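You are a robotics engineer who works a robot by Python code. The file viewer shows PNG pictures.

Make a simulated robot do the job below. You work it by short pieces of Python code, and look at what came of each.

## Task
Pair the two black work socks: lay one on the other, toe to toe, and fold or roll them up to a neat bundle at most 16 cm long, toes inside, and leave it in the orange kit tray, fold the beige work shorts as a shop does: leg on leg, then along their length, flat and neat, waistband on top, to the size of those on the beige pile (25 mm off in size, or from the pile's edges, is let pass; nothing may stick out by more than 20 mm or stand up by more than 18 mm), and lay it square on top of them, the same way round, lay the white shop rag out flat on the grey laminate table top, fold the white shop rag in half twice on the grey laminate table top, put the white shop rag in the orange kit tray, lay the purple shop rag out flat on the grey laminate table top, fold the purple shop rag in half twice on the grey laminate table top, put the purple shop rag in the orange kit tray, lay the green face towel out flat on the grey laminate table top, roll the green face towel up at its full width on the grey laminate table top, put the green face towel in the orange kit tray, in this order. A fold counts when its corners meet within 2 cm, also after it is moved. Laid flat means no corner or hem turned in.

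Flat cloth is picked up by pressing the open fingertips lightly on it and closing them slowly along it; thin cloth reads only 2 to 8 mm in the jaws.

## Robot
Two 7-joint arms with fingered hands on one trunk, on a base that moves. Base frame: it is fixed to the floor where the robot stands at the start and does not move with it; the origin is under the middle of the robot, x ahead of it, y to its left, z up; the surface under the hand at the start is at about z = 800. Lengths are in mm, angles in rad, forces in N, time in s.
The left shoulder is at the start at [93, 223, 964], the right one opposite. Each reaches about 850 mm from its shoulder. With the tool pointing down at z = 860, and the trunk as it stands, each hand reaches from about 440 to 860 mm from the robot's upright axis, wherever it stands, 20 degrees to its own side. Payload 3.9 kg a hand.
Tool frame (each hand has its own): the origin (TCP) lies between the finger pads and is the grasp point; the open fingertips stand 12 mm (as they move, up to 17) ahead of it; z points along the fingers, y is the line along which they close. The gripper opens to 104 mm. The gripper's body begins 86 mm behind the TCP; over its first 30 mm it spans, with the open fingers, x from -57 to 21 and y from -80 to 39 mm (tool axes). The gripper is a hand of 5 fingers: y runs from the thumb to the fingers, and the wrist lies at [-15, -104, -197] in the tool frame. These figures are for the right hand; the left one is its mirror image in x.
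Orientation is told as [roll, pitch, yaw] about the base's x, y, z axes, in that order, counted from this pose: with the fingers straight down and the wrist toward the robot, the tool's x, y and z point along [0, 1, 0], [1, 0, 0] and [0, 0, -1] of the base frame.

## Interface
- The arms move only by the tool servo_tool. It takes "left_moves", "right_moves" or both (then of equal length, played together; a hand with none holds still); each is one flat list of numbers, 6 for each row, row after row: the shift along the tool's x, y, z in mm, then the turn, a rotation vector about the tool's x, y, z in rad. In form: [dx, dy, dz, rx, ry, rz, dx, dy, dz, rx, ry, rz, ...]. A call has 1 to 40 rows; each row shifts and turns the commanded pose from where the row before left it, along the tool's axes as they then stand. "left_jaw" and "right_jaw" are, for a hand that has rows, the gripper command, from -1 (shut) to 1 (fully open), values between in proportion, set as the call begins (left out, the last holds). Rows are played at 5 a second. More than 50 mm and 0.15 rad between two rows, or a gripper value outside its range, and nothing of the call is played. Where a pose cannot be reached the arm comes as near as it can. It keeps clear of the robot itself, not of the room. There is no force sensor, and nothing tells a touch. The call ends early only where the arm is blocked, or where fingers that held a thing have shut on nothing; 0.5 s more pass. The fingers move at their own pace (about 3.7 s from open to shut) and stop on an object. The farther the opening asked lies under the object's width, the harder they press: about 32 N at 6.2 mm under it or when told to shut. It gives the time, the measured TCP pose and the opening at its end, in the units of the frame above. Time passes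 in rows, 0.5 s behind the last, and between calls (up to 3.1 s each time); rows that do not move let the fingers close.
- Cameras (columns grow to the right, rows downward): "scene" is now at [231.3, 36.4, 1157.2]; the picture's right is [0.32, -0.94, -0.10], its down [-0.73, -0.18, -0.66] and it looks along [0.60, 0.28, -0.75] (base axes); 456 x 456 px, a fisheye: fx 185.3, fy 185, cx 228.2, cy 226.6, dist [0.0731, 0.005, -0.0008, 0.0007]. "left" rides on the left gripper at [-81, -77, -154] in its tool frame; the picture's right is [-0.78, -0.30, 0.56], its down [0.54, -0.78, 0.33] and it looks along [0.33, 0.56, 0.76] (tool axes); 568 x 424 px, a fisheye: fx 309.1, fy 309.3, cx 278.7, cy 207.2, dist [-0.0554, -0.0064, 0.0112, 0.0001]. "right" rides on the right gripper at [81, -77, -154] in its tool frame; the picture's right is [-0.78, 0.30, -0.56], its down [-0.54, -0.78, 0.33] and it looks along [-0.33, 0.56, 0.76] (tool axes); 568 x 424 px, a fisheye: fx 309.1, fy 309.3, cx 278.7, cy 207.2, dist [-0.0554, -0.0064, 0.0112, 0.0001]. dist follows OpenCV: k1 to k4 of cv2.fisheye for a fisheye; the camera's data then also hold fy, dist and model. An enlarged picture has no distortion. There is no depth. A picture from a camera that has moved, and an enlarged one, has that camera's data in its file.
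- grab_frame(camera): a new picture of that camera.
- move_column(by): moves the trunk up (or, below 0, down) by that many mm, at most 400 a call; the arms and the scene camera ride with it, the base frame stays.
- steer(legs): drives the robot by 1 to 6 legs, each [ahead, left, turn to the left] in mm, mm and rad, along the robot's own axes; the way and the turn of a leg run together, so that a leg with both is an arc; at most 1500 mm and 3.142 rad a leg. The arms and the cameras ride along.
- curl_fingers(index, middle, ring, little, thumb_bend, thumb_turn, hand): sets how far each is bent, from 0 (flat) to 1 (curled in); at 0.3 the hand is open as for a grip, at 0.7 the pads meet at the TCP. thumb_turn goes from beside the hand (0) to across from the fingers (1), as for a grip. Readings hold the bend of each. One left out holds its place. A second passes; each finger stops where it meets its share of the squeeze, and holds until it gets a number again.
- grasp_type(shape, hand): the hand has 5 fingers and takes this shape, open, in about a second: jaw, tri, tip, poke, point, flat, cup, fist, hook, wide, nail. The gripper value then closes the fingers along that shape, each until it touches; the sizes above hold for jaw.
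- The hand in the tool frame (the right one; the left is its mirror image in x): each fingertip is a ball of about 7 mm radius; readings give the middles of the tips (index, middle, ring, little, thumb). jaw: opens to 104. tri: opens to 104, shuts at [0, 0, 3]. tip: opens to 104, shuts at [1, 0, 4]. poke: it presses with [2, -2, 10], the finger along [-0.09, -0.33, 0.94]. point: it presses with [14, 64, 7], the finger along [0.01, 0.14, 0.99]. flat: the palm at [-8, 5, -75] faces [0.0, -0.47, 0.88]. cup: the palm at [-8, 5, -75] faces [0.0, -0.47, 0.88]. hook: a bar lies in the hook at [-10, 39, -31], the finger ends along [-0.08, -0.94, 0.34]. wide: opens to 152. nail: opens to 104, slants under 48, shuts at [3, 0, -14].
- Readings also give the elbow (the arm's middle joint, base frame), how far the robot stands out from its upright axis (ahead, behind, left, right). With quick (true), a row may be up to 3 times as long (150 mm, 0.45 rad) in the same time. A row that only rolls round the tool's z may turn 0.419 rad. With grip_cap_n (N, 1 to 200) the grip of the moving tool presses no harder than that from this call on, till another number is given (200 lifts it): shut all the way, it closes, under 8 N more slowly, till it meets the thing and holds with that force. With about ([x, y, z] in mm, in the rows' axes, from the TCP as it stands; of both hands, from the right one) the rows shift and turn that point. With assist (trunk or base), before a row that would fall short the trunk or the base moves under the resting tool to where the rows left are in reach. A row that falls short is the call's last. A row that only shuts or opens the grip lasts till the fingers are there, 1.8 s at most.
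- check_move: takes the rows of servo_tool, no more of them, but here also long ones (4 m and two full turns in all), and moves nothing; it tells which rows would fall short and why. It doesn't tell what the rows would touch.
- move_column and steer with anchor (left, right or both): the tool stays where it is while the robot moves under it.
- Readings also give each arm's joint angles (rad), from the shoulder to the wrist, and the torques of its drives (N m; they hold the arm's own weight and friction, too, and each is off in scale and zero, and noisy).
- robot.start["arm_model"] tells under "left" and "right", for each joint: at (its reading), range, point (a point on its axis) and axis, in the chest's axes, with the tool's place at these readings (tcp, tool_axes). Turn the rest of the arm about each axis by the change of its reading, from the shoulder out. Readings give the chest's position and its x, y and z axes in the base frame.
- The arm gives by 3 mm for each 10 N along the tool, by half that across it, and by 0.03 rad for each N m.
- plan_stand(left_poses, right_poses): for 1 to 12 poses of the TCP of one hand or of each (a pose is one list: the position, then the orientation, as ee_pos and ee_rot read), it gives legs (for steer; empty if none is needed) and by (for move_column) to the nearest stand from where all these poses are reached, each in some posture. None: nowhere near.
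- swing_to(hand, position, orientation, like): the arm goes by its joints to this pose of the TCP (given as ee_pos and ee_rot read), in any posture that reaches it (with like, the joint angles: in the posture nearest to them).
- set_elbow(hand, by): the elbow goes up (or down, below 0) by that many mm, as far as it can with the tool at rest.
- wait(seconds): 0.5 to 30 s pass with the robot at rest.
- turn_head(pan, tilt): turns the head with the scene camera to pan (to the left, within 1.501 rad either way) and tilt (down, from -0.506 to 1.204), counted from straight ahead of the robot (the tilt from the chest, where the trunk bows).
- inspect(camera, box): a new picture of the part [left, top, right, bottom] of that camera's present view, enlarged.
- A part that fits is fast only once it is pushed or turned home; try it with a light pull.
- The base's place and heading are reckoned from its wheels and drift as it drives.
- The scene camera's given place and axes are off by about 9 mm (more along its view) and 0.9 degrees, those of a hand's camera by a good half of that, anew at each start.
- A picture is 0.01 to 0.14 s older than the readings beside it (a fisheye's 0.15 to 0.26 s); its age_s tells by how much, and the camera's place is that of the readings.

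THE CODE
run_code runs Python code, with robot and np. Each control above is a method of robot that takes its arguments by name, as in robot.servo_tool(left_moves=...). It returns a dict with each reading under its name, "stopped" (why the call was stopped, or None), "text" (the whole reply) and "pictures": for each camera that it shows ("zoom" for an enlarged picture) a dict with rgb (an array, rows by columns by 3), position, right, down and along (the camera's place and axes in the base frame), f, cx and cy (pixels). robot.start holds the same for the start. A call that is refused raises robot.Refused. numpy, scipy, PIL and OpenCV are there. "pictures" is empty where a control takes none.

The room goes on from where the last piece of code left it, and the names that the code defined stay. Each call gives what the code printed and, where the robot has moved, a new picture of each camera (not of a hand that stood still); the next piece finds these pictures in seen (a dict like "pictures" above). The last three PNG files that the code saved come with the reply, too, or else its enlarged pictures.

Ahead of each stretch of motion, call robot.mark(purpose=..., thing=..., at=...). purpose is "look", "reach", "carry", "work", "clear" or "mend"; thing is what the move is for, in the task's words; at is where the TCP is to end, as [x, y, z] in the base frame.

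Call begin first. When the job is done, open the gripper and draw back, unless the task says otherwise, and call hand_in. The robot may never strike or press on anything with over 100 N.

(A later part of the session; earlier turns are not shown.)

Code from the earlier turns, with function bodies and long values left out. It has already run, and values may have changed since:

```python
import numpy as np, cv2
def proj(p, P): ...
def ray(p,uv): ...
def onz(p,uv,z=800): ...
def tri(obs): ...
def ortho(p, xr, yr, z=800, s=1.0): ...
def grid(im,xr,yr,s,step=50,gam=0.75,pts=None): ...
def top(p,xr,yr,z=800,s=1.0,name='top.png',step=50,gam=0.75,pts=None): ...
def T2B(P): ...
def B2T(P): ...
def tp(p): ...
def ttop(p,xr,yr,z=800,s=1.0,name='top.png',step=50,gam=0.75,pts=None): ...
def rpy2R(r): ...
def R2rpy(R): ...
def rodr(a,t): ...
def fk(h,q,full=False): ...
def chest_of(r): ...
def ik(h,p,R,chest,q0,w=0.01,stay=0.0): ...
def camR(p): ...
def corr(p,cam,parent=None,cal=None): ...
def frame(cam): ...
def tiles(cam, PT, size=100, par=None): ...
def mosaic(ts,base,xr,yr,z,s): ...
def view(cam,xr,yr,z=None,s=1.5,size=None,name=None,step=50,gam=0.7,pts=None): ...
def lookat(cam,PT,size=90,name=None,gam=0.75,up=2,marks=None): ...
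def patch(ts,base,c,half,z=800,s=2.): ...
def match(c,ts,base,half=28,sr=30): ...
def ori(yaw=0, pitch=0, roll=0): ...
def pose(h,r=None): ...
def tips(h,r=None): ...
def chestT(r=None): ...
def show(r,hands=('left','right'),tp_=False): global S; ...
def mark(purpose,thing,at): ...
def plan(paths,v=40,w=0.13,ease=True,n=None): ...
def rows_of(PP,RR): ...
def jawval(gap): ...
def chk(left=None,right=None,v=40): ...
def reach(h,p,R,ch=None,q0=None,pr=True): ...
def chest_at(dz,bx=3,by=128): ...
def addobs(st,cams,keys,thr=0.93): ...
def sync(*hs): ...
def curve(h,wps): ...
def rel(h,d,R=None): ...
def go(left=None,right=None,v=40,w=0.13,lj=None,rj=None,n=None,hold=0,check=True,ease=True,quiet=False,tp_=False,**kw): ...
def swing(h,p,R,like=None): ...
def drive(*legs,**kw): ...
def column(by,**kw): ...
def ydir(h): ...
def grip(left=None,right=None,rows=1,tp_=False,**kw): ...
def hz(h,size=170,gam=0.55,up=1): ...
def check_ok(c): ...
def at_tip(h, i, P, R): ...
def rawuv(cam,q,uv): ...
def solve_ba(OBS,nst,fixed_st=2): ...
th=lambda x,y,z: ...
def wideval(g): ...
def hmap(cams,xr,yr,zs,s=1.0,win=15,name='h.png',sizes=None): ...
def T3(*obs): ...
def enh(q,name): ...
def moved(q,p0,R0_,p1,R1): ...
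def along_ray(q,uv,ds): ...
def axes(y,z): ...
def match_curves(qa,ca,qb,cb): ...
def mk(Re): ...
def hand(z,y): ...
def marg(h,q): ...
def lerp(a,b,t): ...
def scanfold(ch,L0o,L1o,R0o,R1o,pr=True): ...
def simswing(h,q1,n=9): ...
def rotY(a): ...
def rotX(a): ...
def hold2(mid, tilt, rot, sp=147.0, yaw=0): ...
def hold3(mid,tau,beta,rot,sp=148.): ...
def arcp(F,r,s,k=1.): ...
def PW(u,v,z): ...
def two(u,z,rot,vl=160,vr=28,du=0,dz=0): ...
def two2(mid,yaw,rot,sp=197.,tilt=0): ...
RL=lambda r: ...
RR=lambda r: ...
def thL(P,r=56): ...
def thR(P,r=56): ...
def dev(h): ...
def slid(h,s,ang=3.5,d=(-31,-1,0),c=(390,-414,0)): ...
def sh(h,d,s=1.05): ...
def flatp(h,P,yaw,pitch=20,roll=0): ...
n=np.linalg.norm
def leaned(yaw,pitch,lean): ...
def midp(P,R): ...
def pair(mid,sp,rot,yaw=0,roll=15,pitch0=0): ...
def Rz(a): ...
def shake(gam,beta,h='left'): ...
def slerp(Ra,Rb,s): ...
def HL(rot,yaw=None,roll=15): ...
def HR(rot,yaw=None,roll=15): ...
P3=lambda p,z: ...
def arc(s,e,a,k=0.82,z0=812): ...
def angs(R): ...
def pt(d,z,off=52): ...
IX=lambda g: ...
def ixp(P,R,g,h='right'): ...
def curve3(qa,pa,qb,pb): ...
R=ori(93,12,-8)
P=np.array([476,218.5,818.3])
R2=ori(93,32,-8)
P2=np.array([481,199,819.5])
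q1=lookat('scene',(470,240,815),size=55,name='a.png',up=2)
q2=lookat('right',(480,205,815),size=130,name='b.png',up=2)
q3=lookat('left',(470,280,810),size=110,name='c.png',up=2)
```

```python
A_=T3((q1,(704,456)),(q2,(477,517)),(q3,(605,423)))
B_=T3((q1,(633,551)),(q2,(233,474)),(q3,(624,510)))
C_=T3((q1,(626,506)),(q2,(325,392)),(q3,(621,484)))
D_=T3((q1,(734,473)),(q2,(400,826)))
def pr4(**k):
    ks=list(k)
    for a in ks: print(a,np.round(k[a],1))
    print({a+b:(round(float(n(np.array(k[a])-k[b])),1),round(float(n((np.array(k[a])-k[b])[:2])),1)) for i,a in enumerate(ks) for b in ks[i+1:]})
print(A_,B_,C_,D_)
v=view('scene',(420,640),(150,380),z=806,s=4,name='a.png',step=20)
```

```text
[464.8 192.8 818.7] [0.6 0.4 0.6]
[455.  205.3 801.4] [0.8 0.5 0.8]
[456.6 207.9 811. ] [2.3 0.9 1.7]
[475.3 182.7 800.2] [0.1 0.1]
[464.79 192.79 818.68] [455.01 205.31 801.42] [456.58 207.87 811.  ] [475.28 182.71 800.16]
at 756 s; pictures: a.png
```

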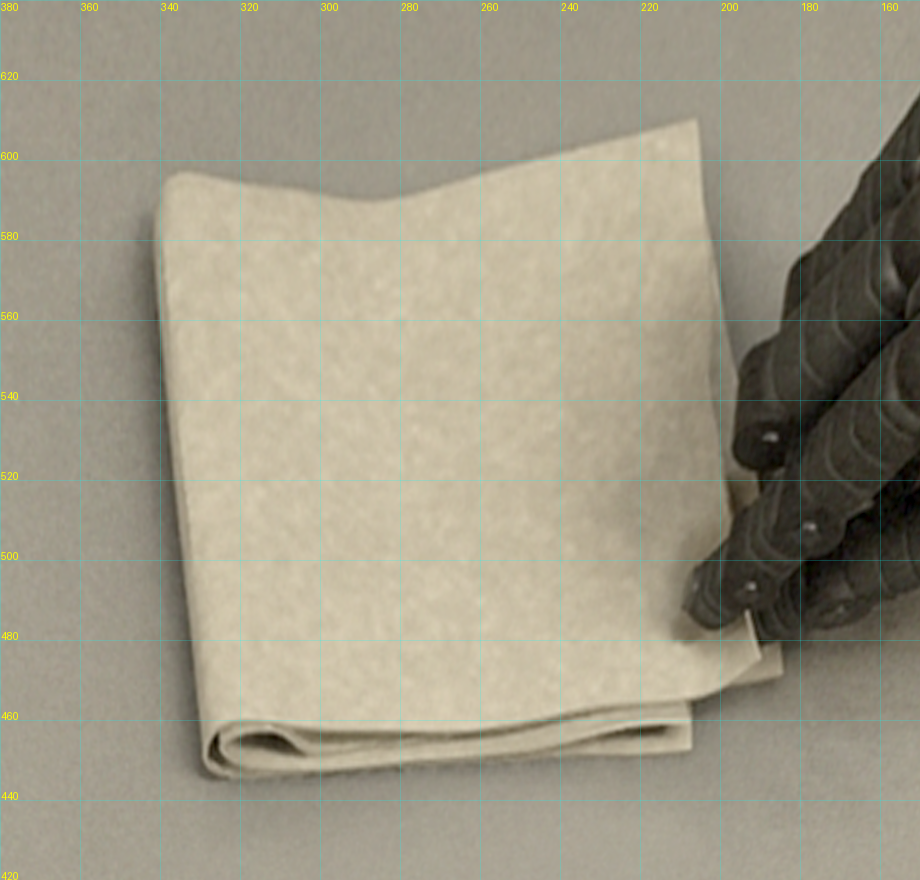

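```python
for uv in [(640,880),(700,875),(760,890),(830,935)]:
    a0=np.array(onz(q2,uv,800));a1=np.array(onz(q2,uv,820)); s_=(189-a0[1])/(a1[1]-a0[1]); print(uv,(a0+s_*(a1-a0)).round(1))
R3=ori(93,20,-8)
mark('mend','white shop rag',midp([505,196,816],R3)[0])
r=go(right=[midp([481,197,823.5],ori(93,22,-8))],n=3,rj=jawval(22),hold=2)
r=go(right=[midp([494,195,825],R3),midp([505,195.5,816],R3)],n=4,hold=3)
print(tips('right')[[0,4]].round(1)); dev('right')
q1=lookat('scene',(470,240,815),size=55,name='a.png',up=2)
q2=lookat('right',(490,200,812),size=130,name='b.png',up=2)
q3=lookat('left',(470,280,810),size=110,name='c.png',up=2)
```

```text
(640, 880) [496.7 189.  803.5]
(700, 875) [499.7 189.  807.1]
(760, 890) [504.3 189.  809.1]
(830, 935) [512.  189.  809.5]
t 757.6 stopped None baseT [-28. 310.] 0.001
  right [480.2 196.  826.2] ypr [93.3 21.8 -8.3] gap 21.8 q [ 1.16  0.84 -1.11  1.57  2.1  -0.98 -1.27] el [ 223. -144.  968.]
t 759.0 stopped None baseT [-28. 310.] 0.001
  right [503.5 194.1 819.7] ypr [93.2 19.7 -8.1] gap 21.9 q [ 1.19  0.77 -1.12  1.46  2.07 -1.03 -1.28] el [ 239. -129.  968.]
[[503.2 212.4 822.5]
 [504.7 177.3 809.8]]
at 759 s; pictures: scene, right, a.png, b.png, c.png
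```

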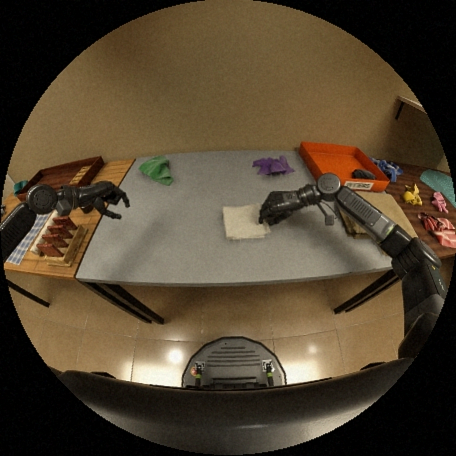

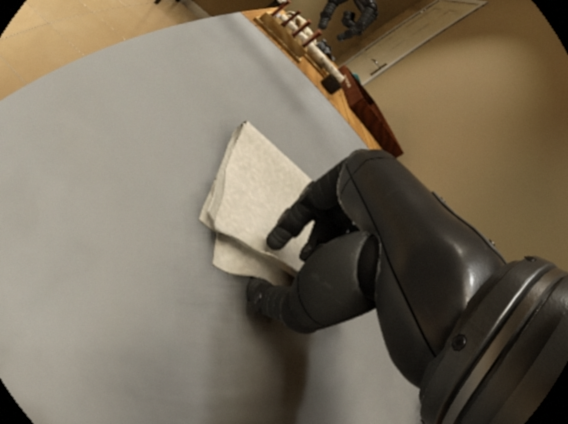

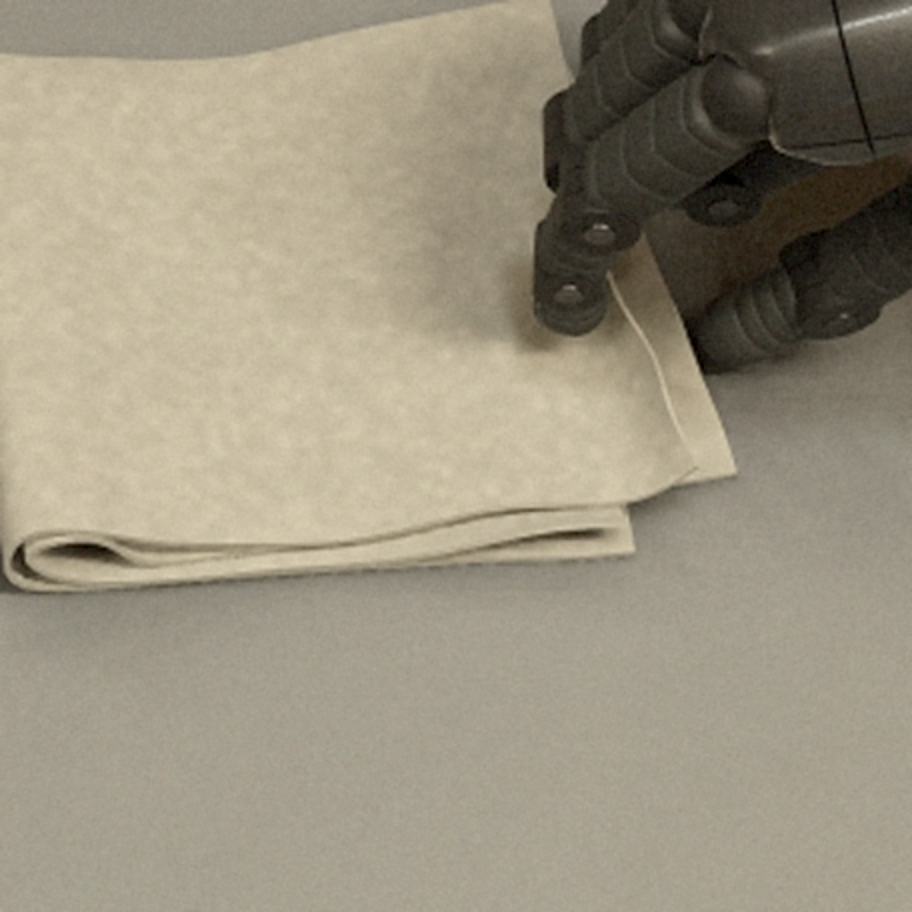

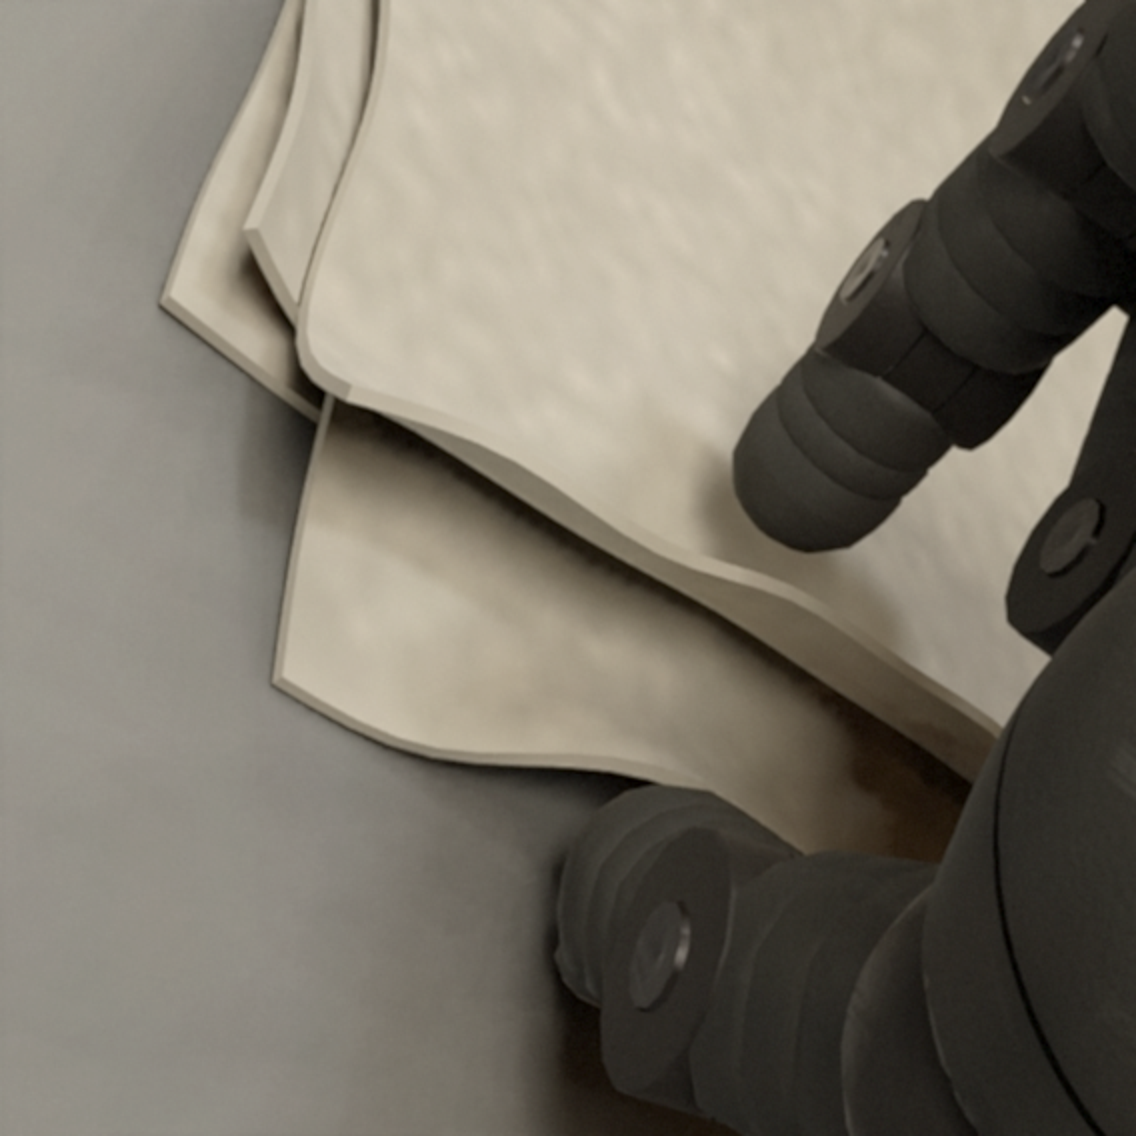

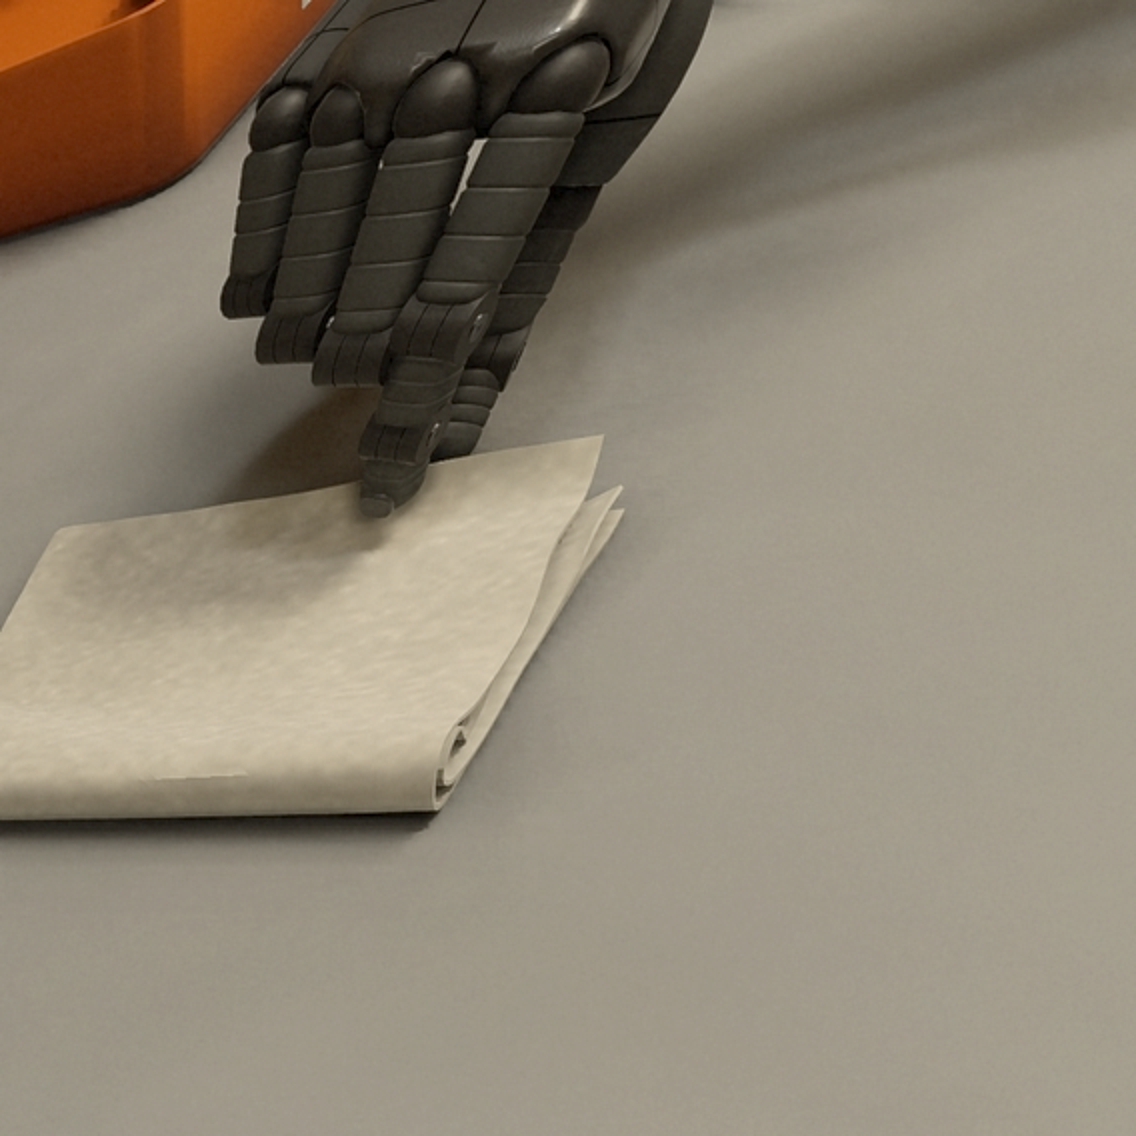

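```python
mark('mend','white shop rag',midp([507,205,814.2],R3)[0])
r=go(right=[midp([507,196,814.2],R3),midp([507,205,814.2],R3)],n=5,hold=3)
print(tips('right')[[0,4]].round(1)); dev('right')
q1=lookat('scene',(500,205,812),size=35,name='a.png',up=2)
q2=lookat('right',(490,200,812),size=130,name='b.png',up=2)
```

```text
t 760.7 stopped None baseT [-28. 310.] 0.001
  right [506.8 202.9 819.7] ypr [93.2 19.6 -8.2] gap 22.9 q [ 1.2   0.75 -1.13  1.45  2.06 -1.03 -1.27] el [ 244. -123.  967.]
[[506.5 221.2 822.5]
 [509.3 185.2 809.7]]
at 761 s; pictures: scene, right, a.png, b.png
```

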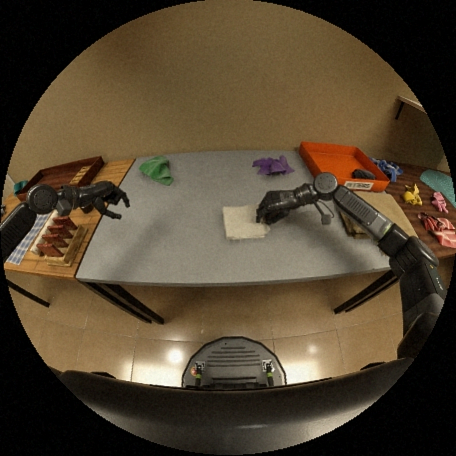

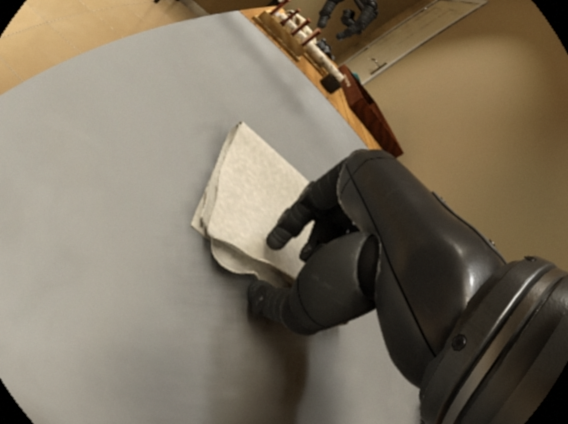

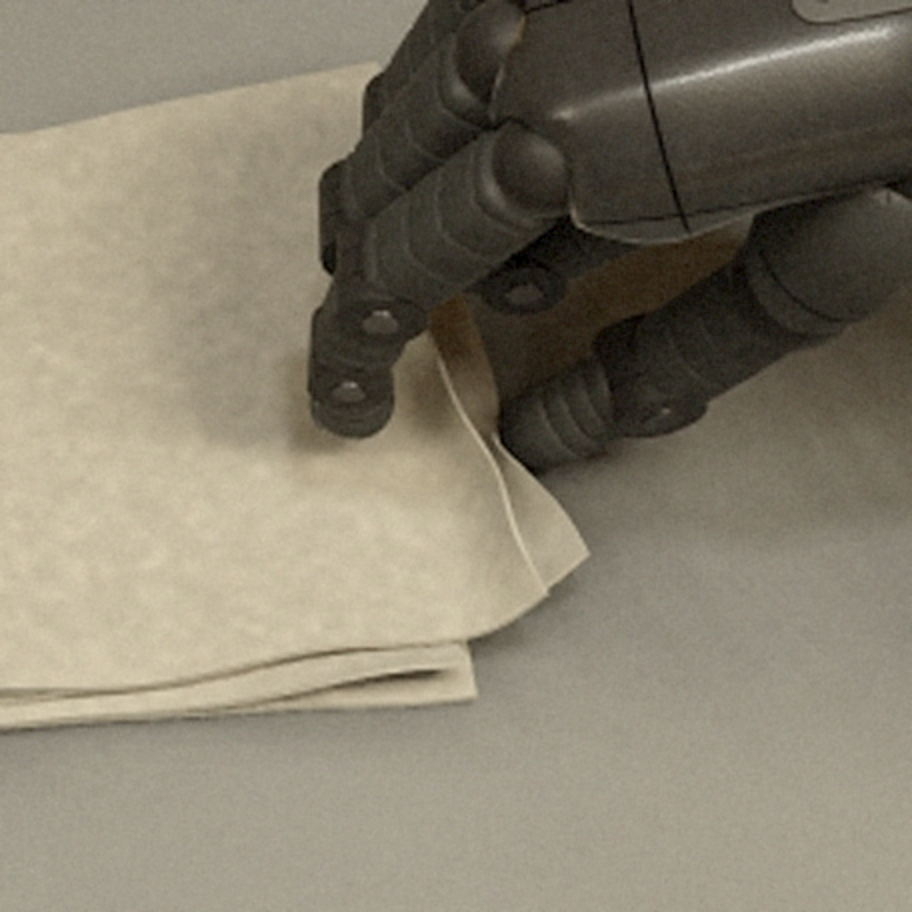

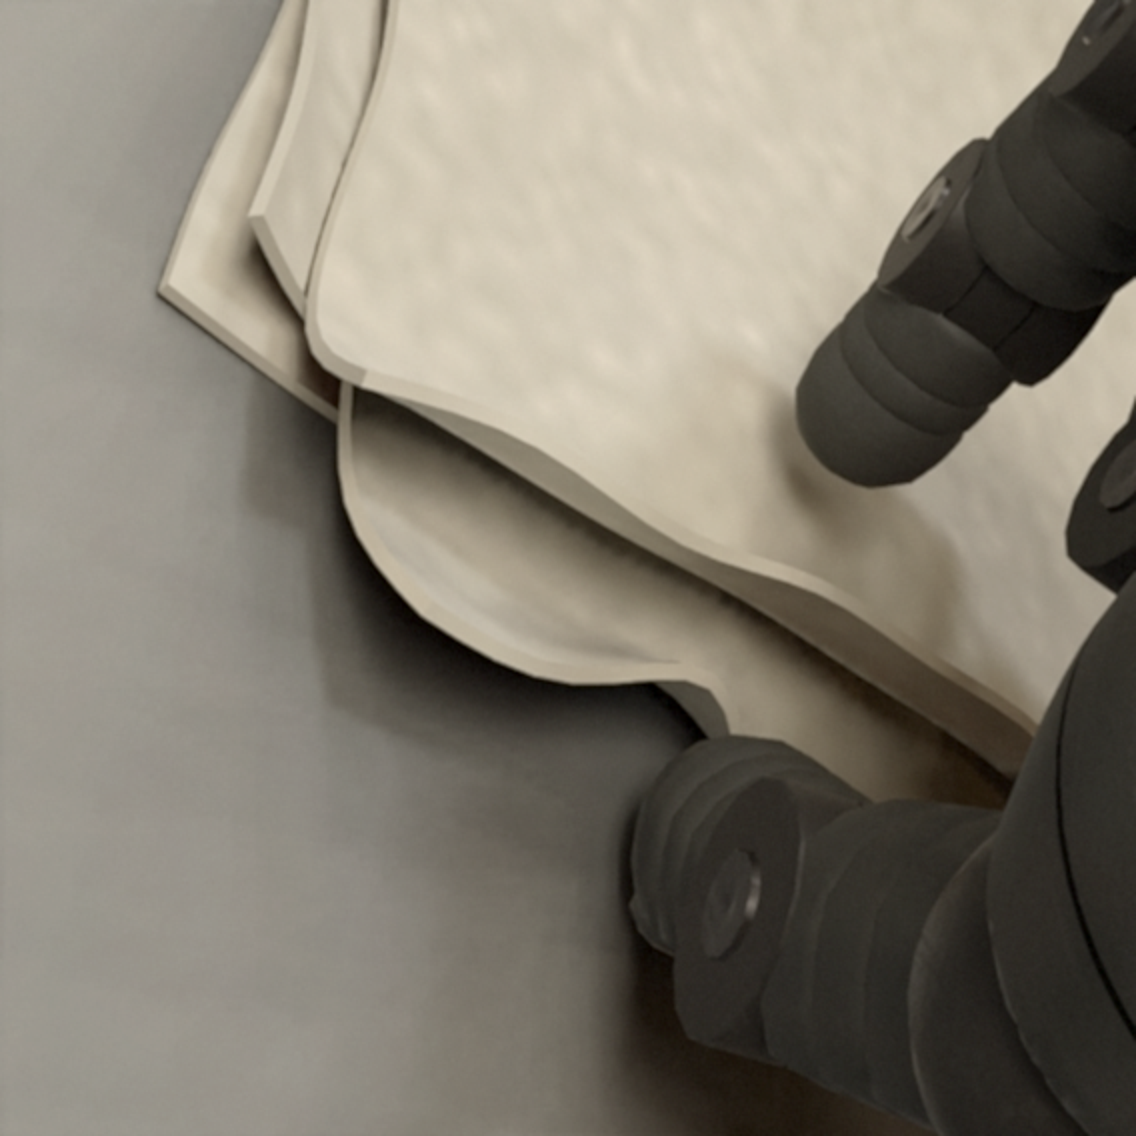

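```python
R4=ori(93,24,-8)
mark('mend','white shop rag',midp([505,207,814.5],R4)[0])
r=go(right=[midp([505,207,814.6],R4)],n=3,rj=jawval(13),hold=3)
print(tips('right')[[0,4]].round(1)); dev('right')
q1=lookat('scene',(500,205,812),size=35,name='a.png',up=2)
q2=lookat('right',(495,200,812),size=110,name='b.png',up=2)
```

```text
t 762.4 stopped None baseT [-28. 310.] 0.001
  right [504.1 205.7 818.1] ypr [93.2 23.8 -8.3] gap 9.7 q [ 1.14  0.75 -1.08  1.44  2.12 -1.02 -1.33] el [ 237. -124.  956.]
[[504.3 215.2 818.3]
 [506.3 195.3 809.7]]
at 762 s; pictures: scene, right, a.png, b.png
```

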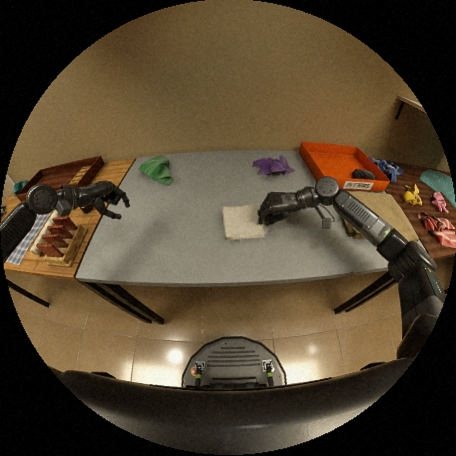

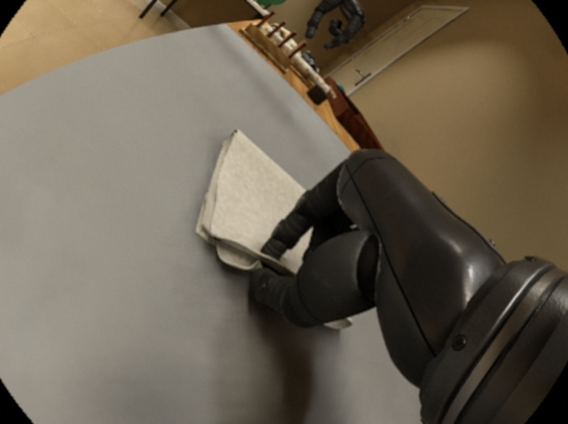

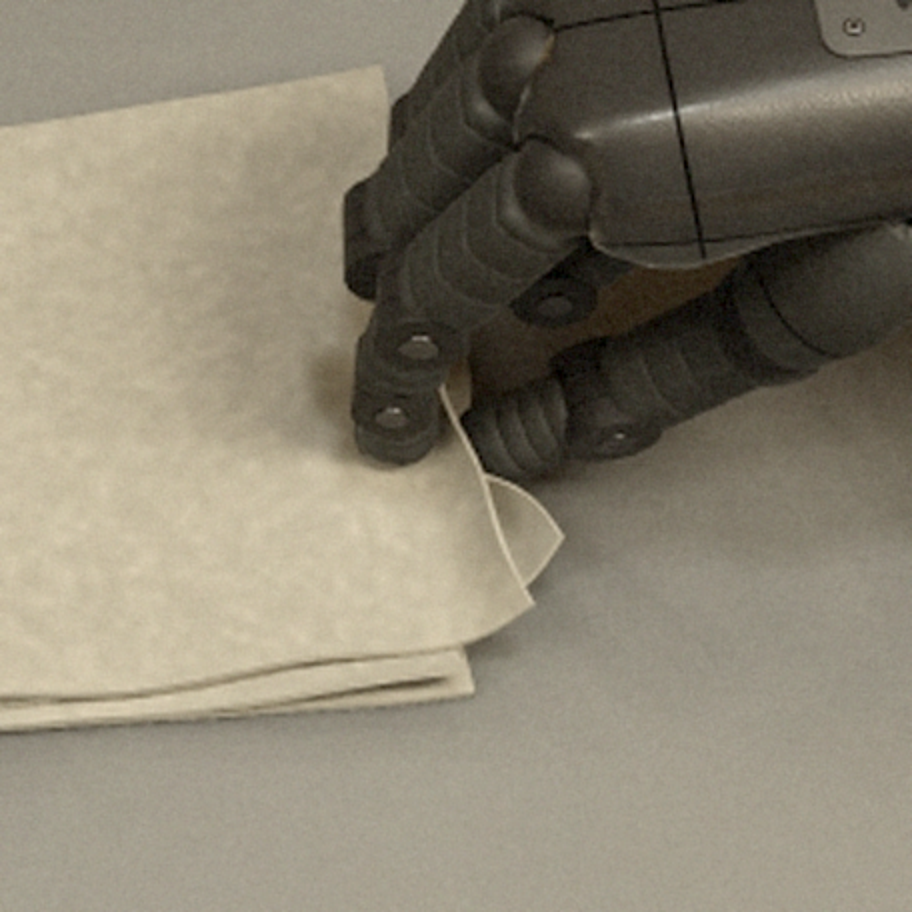

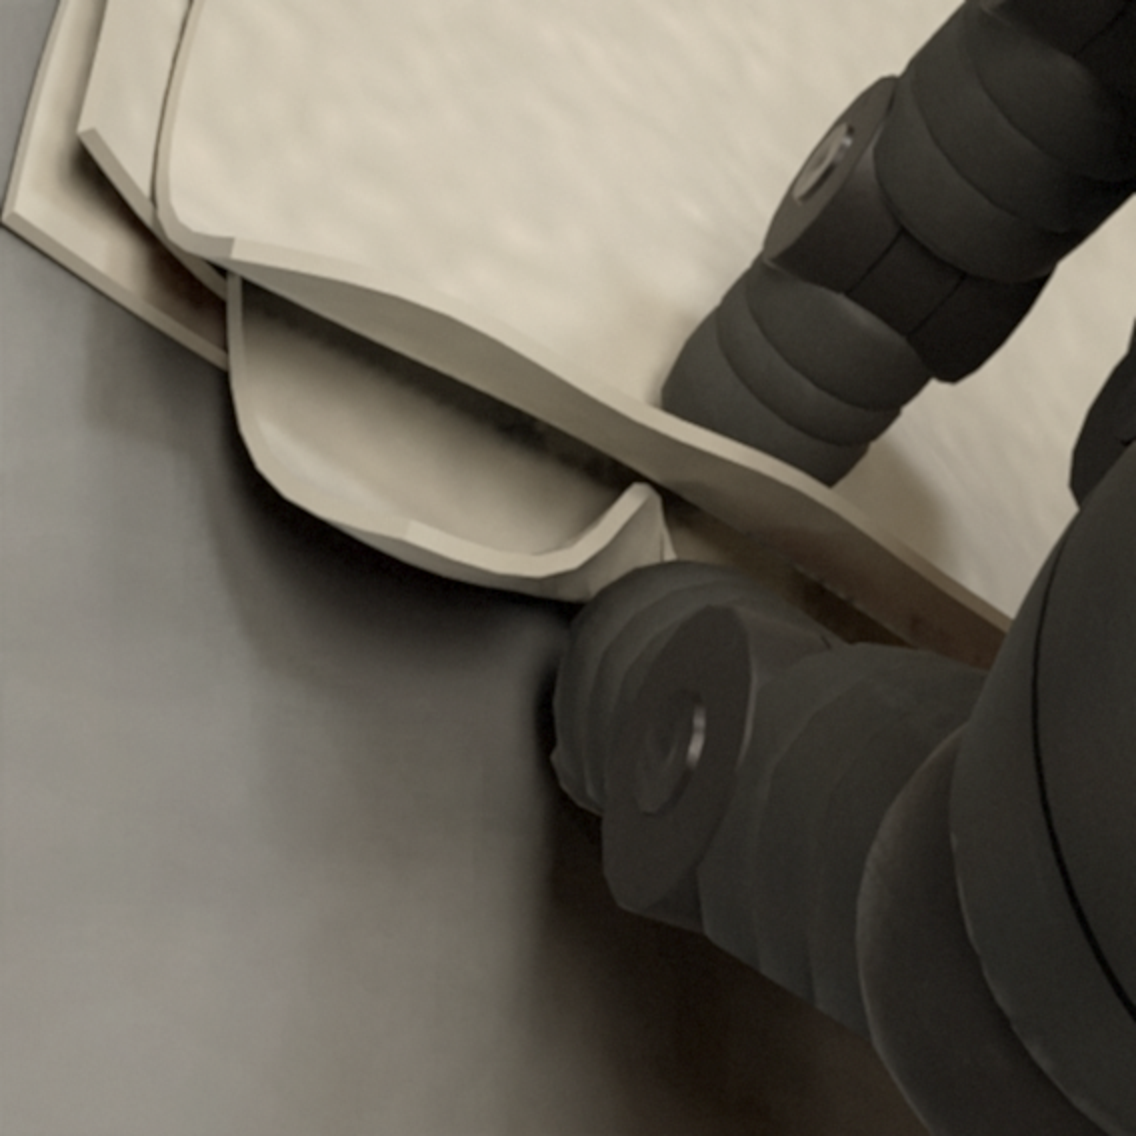

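```python
print('D',T3((q1,(563,537)),(q2,(412,525))))
print('A',T3((q1,(533,603)),(q2,(234,243))))
E2=curve3(q2,[(470,545),(535,558),(590,535),(620,505),(640,485)],q1,[(563,537),(550,512),(530,492),(505,479),(485,476),(470,478)])
E=curve3(q2,[(400,285),(500,345),(640,405),(760,455)],q1,[(533,603),(510,555),(495,515),(483,470),(460,425),(440,385)])
```

```text
[480.2 189.2 814.7] [0. 0.]
D [480.18 189.17 814.66]
[463.7 197.1 816.8] [0.4 0.4]
A [463.68 197.11 816.82]
(470, 545) [484.1 190.3 815. ] 0.03
(535, 558) [488.8 192.6 815. ] 0.02
(590, 535) [492.2 196.7 815.5] 0.03
(620, 505) [494.2 200.8 815.3] 0.36
(640, 485) [494.  201.1 817.2] 1.43
(400, 285) [473. 200. 819.] 0.06
(500, 345) [480.6 201.2 819. ] 0.08
(640, 405) [490.2 202.4 820.9] 0.1
(760, 455) [499.6 205.1 821.6] 0.06
at 762 s; pictures: none, as the robot has not moved
```

```python
R4=ori(93,21,-8)
mark('mend','white shop rag',midp([490,201.5,814],R4)[0])
r=go(right=[midp([503,201,817.5],R4),midp([495,200,817.5],R4),midp([489.5,201,815.6],R4)],n=6,rj=jawval(22),hold=2)
print(tips('right')[[0,4]].round(1)); dev('right')
q1=lookat('scene',(490,205,812),size=35,name='a.png',up=2)
q2=lookat('right',(490,200,812),size=110,name='b.png',up=2)
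```

```text
t 764.6 stopped None baseT [-28. 310.] 0.001
  right [488.4 199.  820. ] ypr [93.  20.5 -8. ] gap 21.7 q [ 1.16  0.8  -1.11  1.53  2.06 -1.   -1.25] el [ 231. -135.  964.]
[[488.  217.7 822.6]
 [489.3 183.6 810.6]]
at 765 s; pictures: scene, right, a.png, b.png
```

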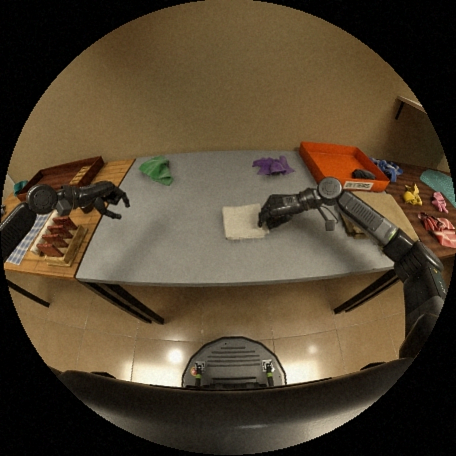

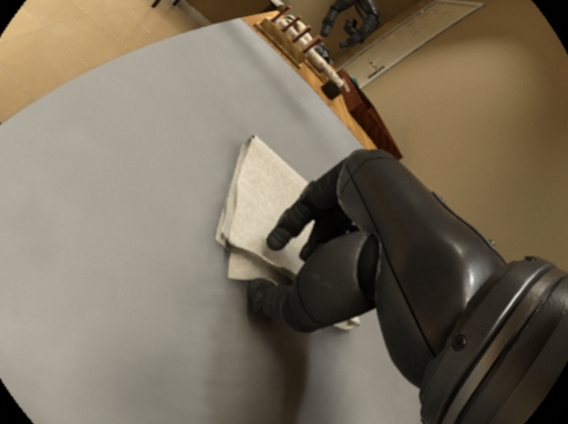

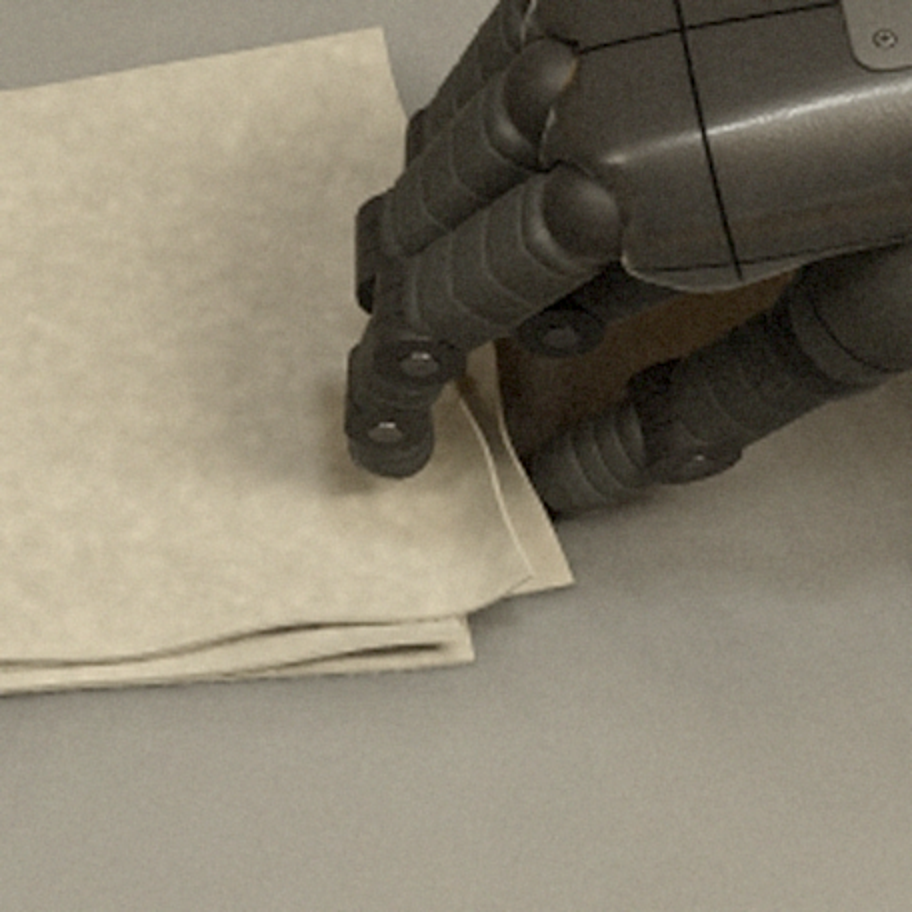

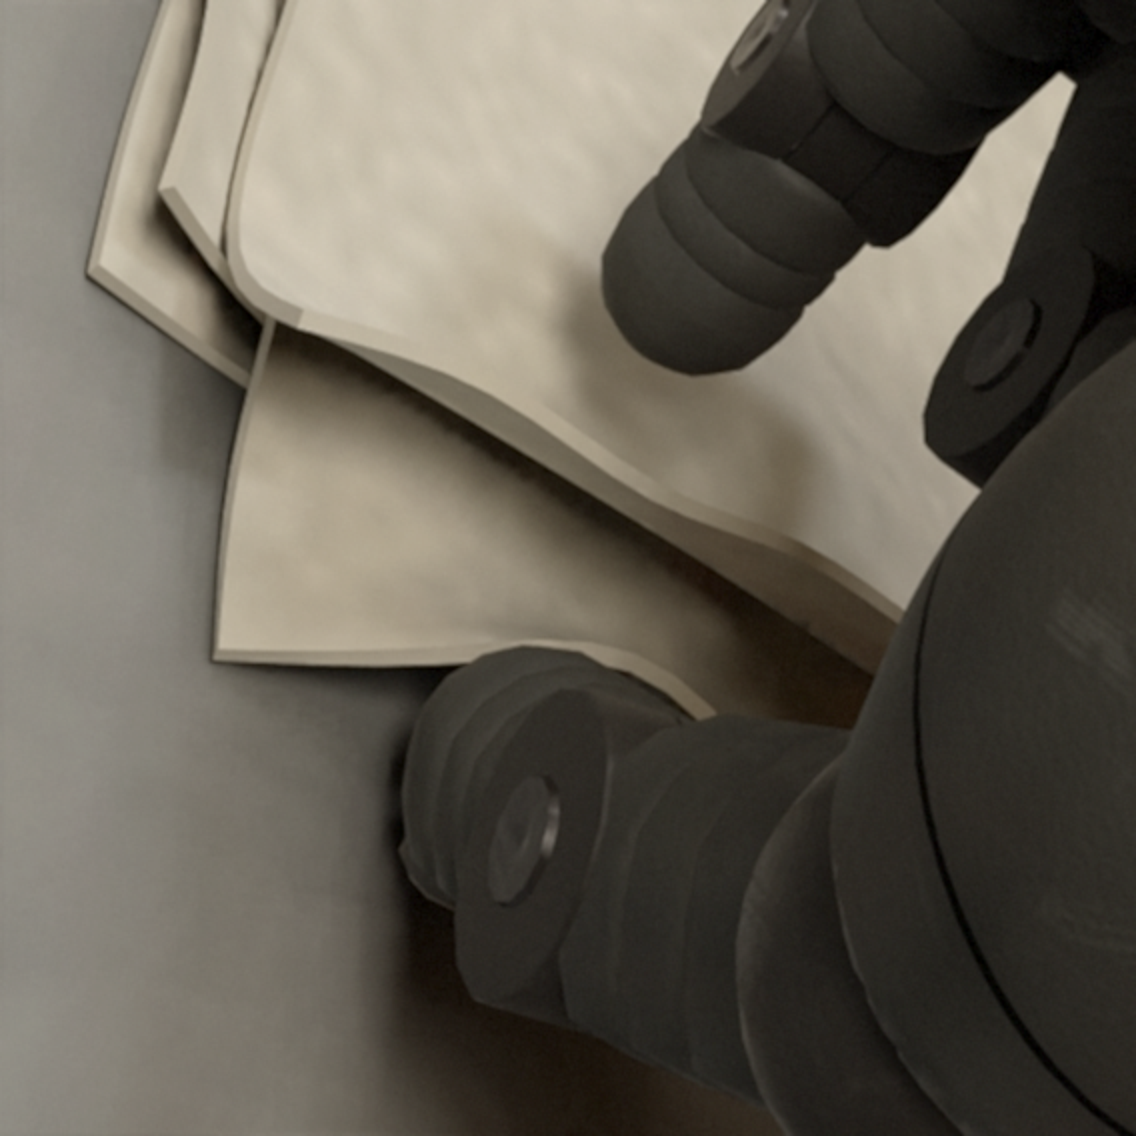

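```python
print('D',T3((q1,(573,583)),(q2,(216,655))))
print('A',T3((q1,(529,578)),(q2,(300,318))))
E2=curve3(q2,[(400,655),(470,648),(540,642),(620,660),(690,700)],q1,[(573,583),(552,520),(525,475),(505,435),(498,390),(495,345)])
r=go(right=[midp([490,203,814.2],R4)],n=3,rj=-1,hold=7,grip_cap_n=6)
print(tips('right')[[0,4]].round(1)); dev('right')
q1=lookat('scene',(490,205,812),size=35,name='a.png',up=2)
q2=lookat('right',(490,200,812),size=110,name='b.png',up=2)
```

```text
[472.7 186.3 799.9] [0.3 0.3]
D [472.72 186.34 799.93]
[462.8 197.8 815. ] [0. 0.]
A [462.78 197.83 814.99]
(400, 655) [481.6 189.3 805.7] 0.07
(470, 648) [485.3 191.3 807.7] 0.02
(540, 642) [489.3 193.4 809.5] 0.02
(620, 660) [495.2 195.4 810.4] 0.05
(690, 700) [501.5 196.  810.6] 0.09
t 768.1 stopped None baseT [-28. 310.] 0.001
  right [488.2 201.7 817.9] ypr [93.  20.6 -8. ] gap 0.0 q [ 1.16  0.79 -1.11  1.53  2.06 -1.   -1.25] el [ 231. -134.  962.]
[[486.9 210.6 815.2]
 [488.2 197.3 811. ]]
at 768 s; pictures: scene, right, a.png, b.png
```

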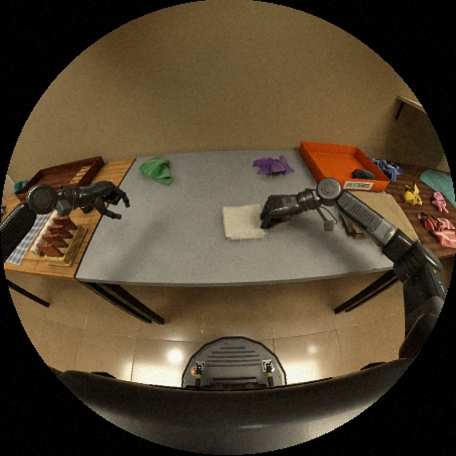

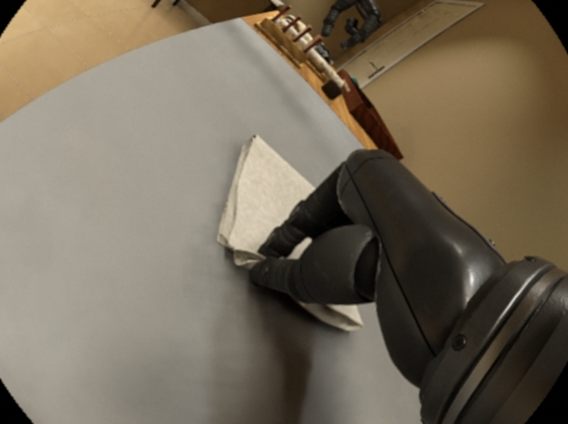

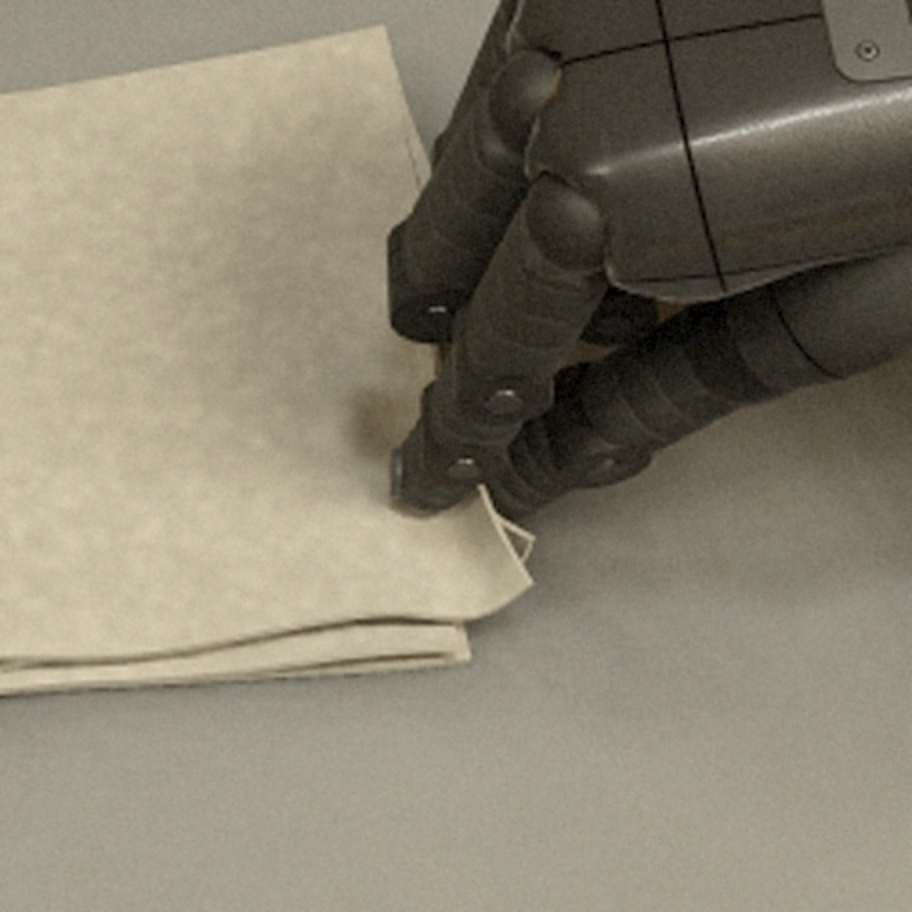

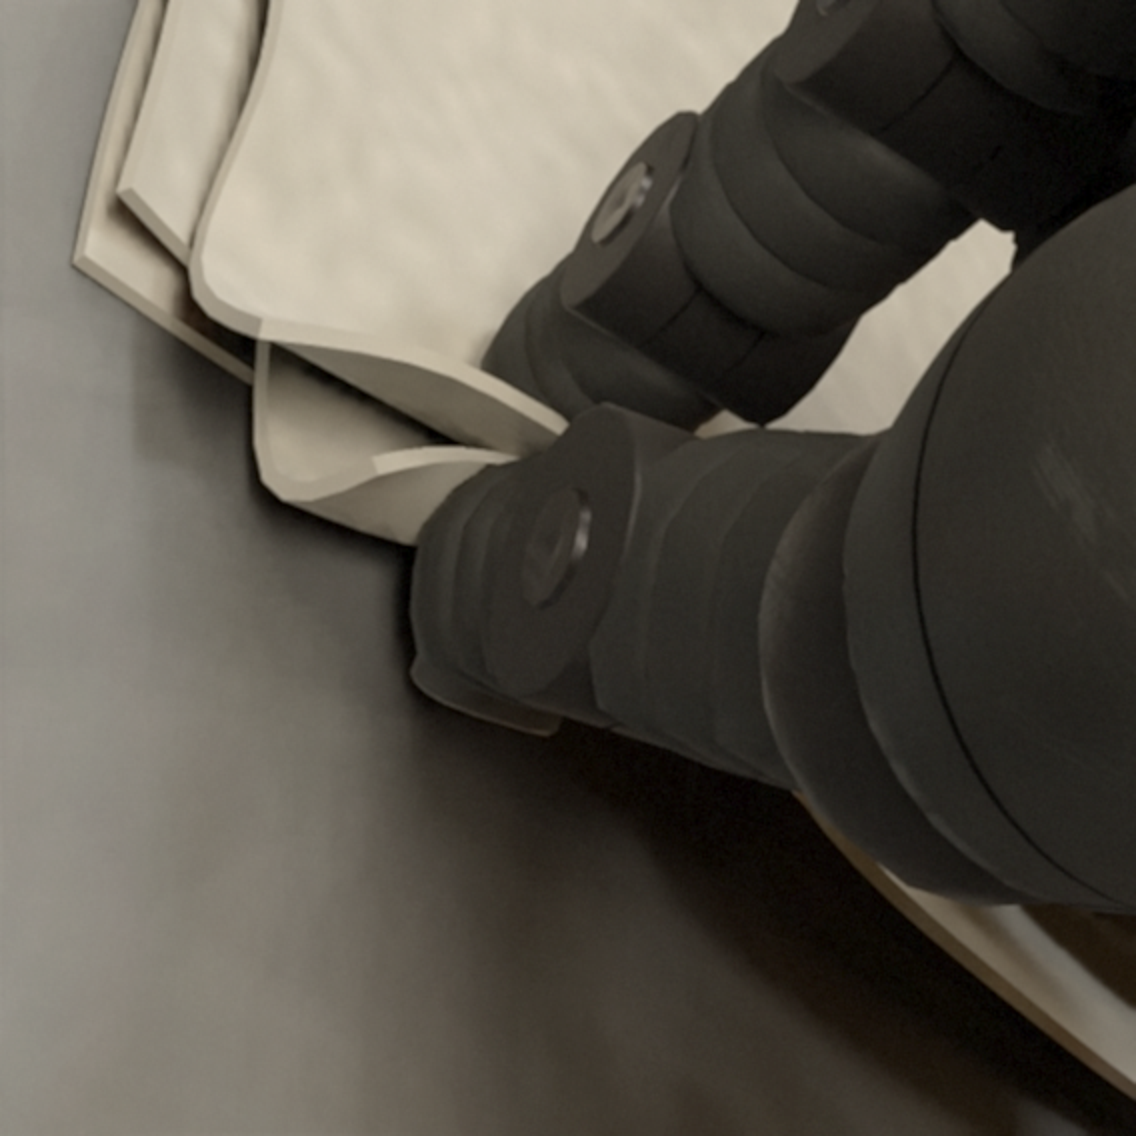

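```python
R5=ori(90,26,-8)
mark('mend','white shop rag',midp([477,252,885],R5)[0])
r=go(right=[midp([487,206,832],R4),midp([483,222,860],R5),midp([477,252,885],R5)],v=16,hold=3)
print(tips('right')[[0,4]].round(1)); dev('right')
q1=lookat('scene',(490,260,840),size=80,name='a.png',up=2)
q2=lookat('right',(480,240,845),size=230,name='b.png',up=2)
q3=lookat('left',(490,280,840),size=150,name='c.png',up=2)
```

```text
t 770.2 stopped None baseT [-28. 310.] 0.001
  right [475.5 250.7 888.1] ypr [90.2 25.8 -8.1] gap 0.0 q [ 1.25  0.79 -1.13  1.69  2.05 -0.87 -1.03] el [ 241. -134.  983.]
[[474.7 259.9 886.3]
 [475.3 247.  880.8]]
at 771 s; pictures: scene, right, a.png, b.png, c.png
```

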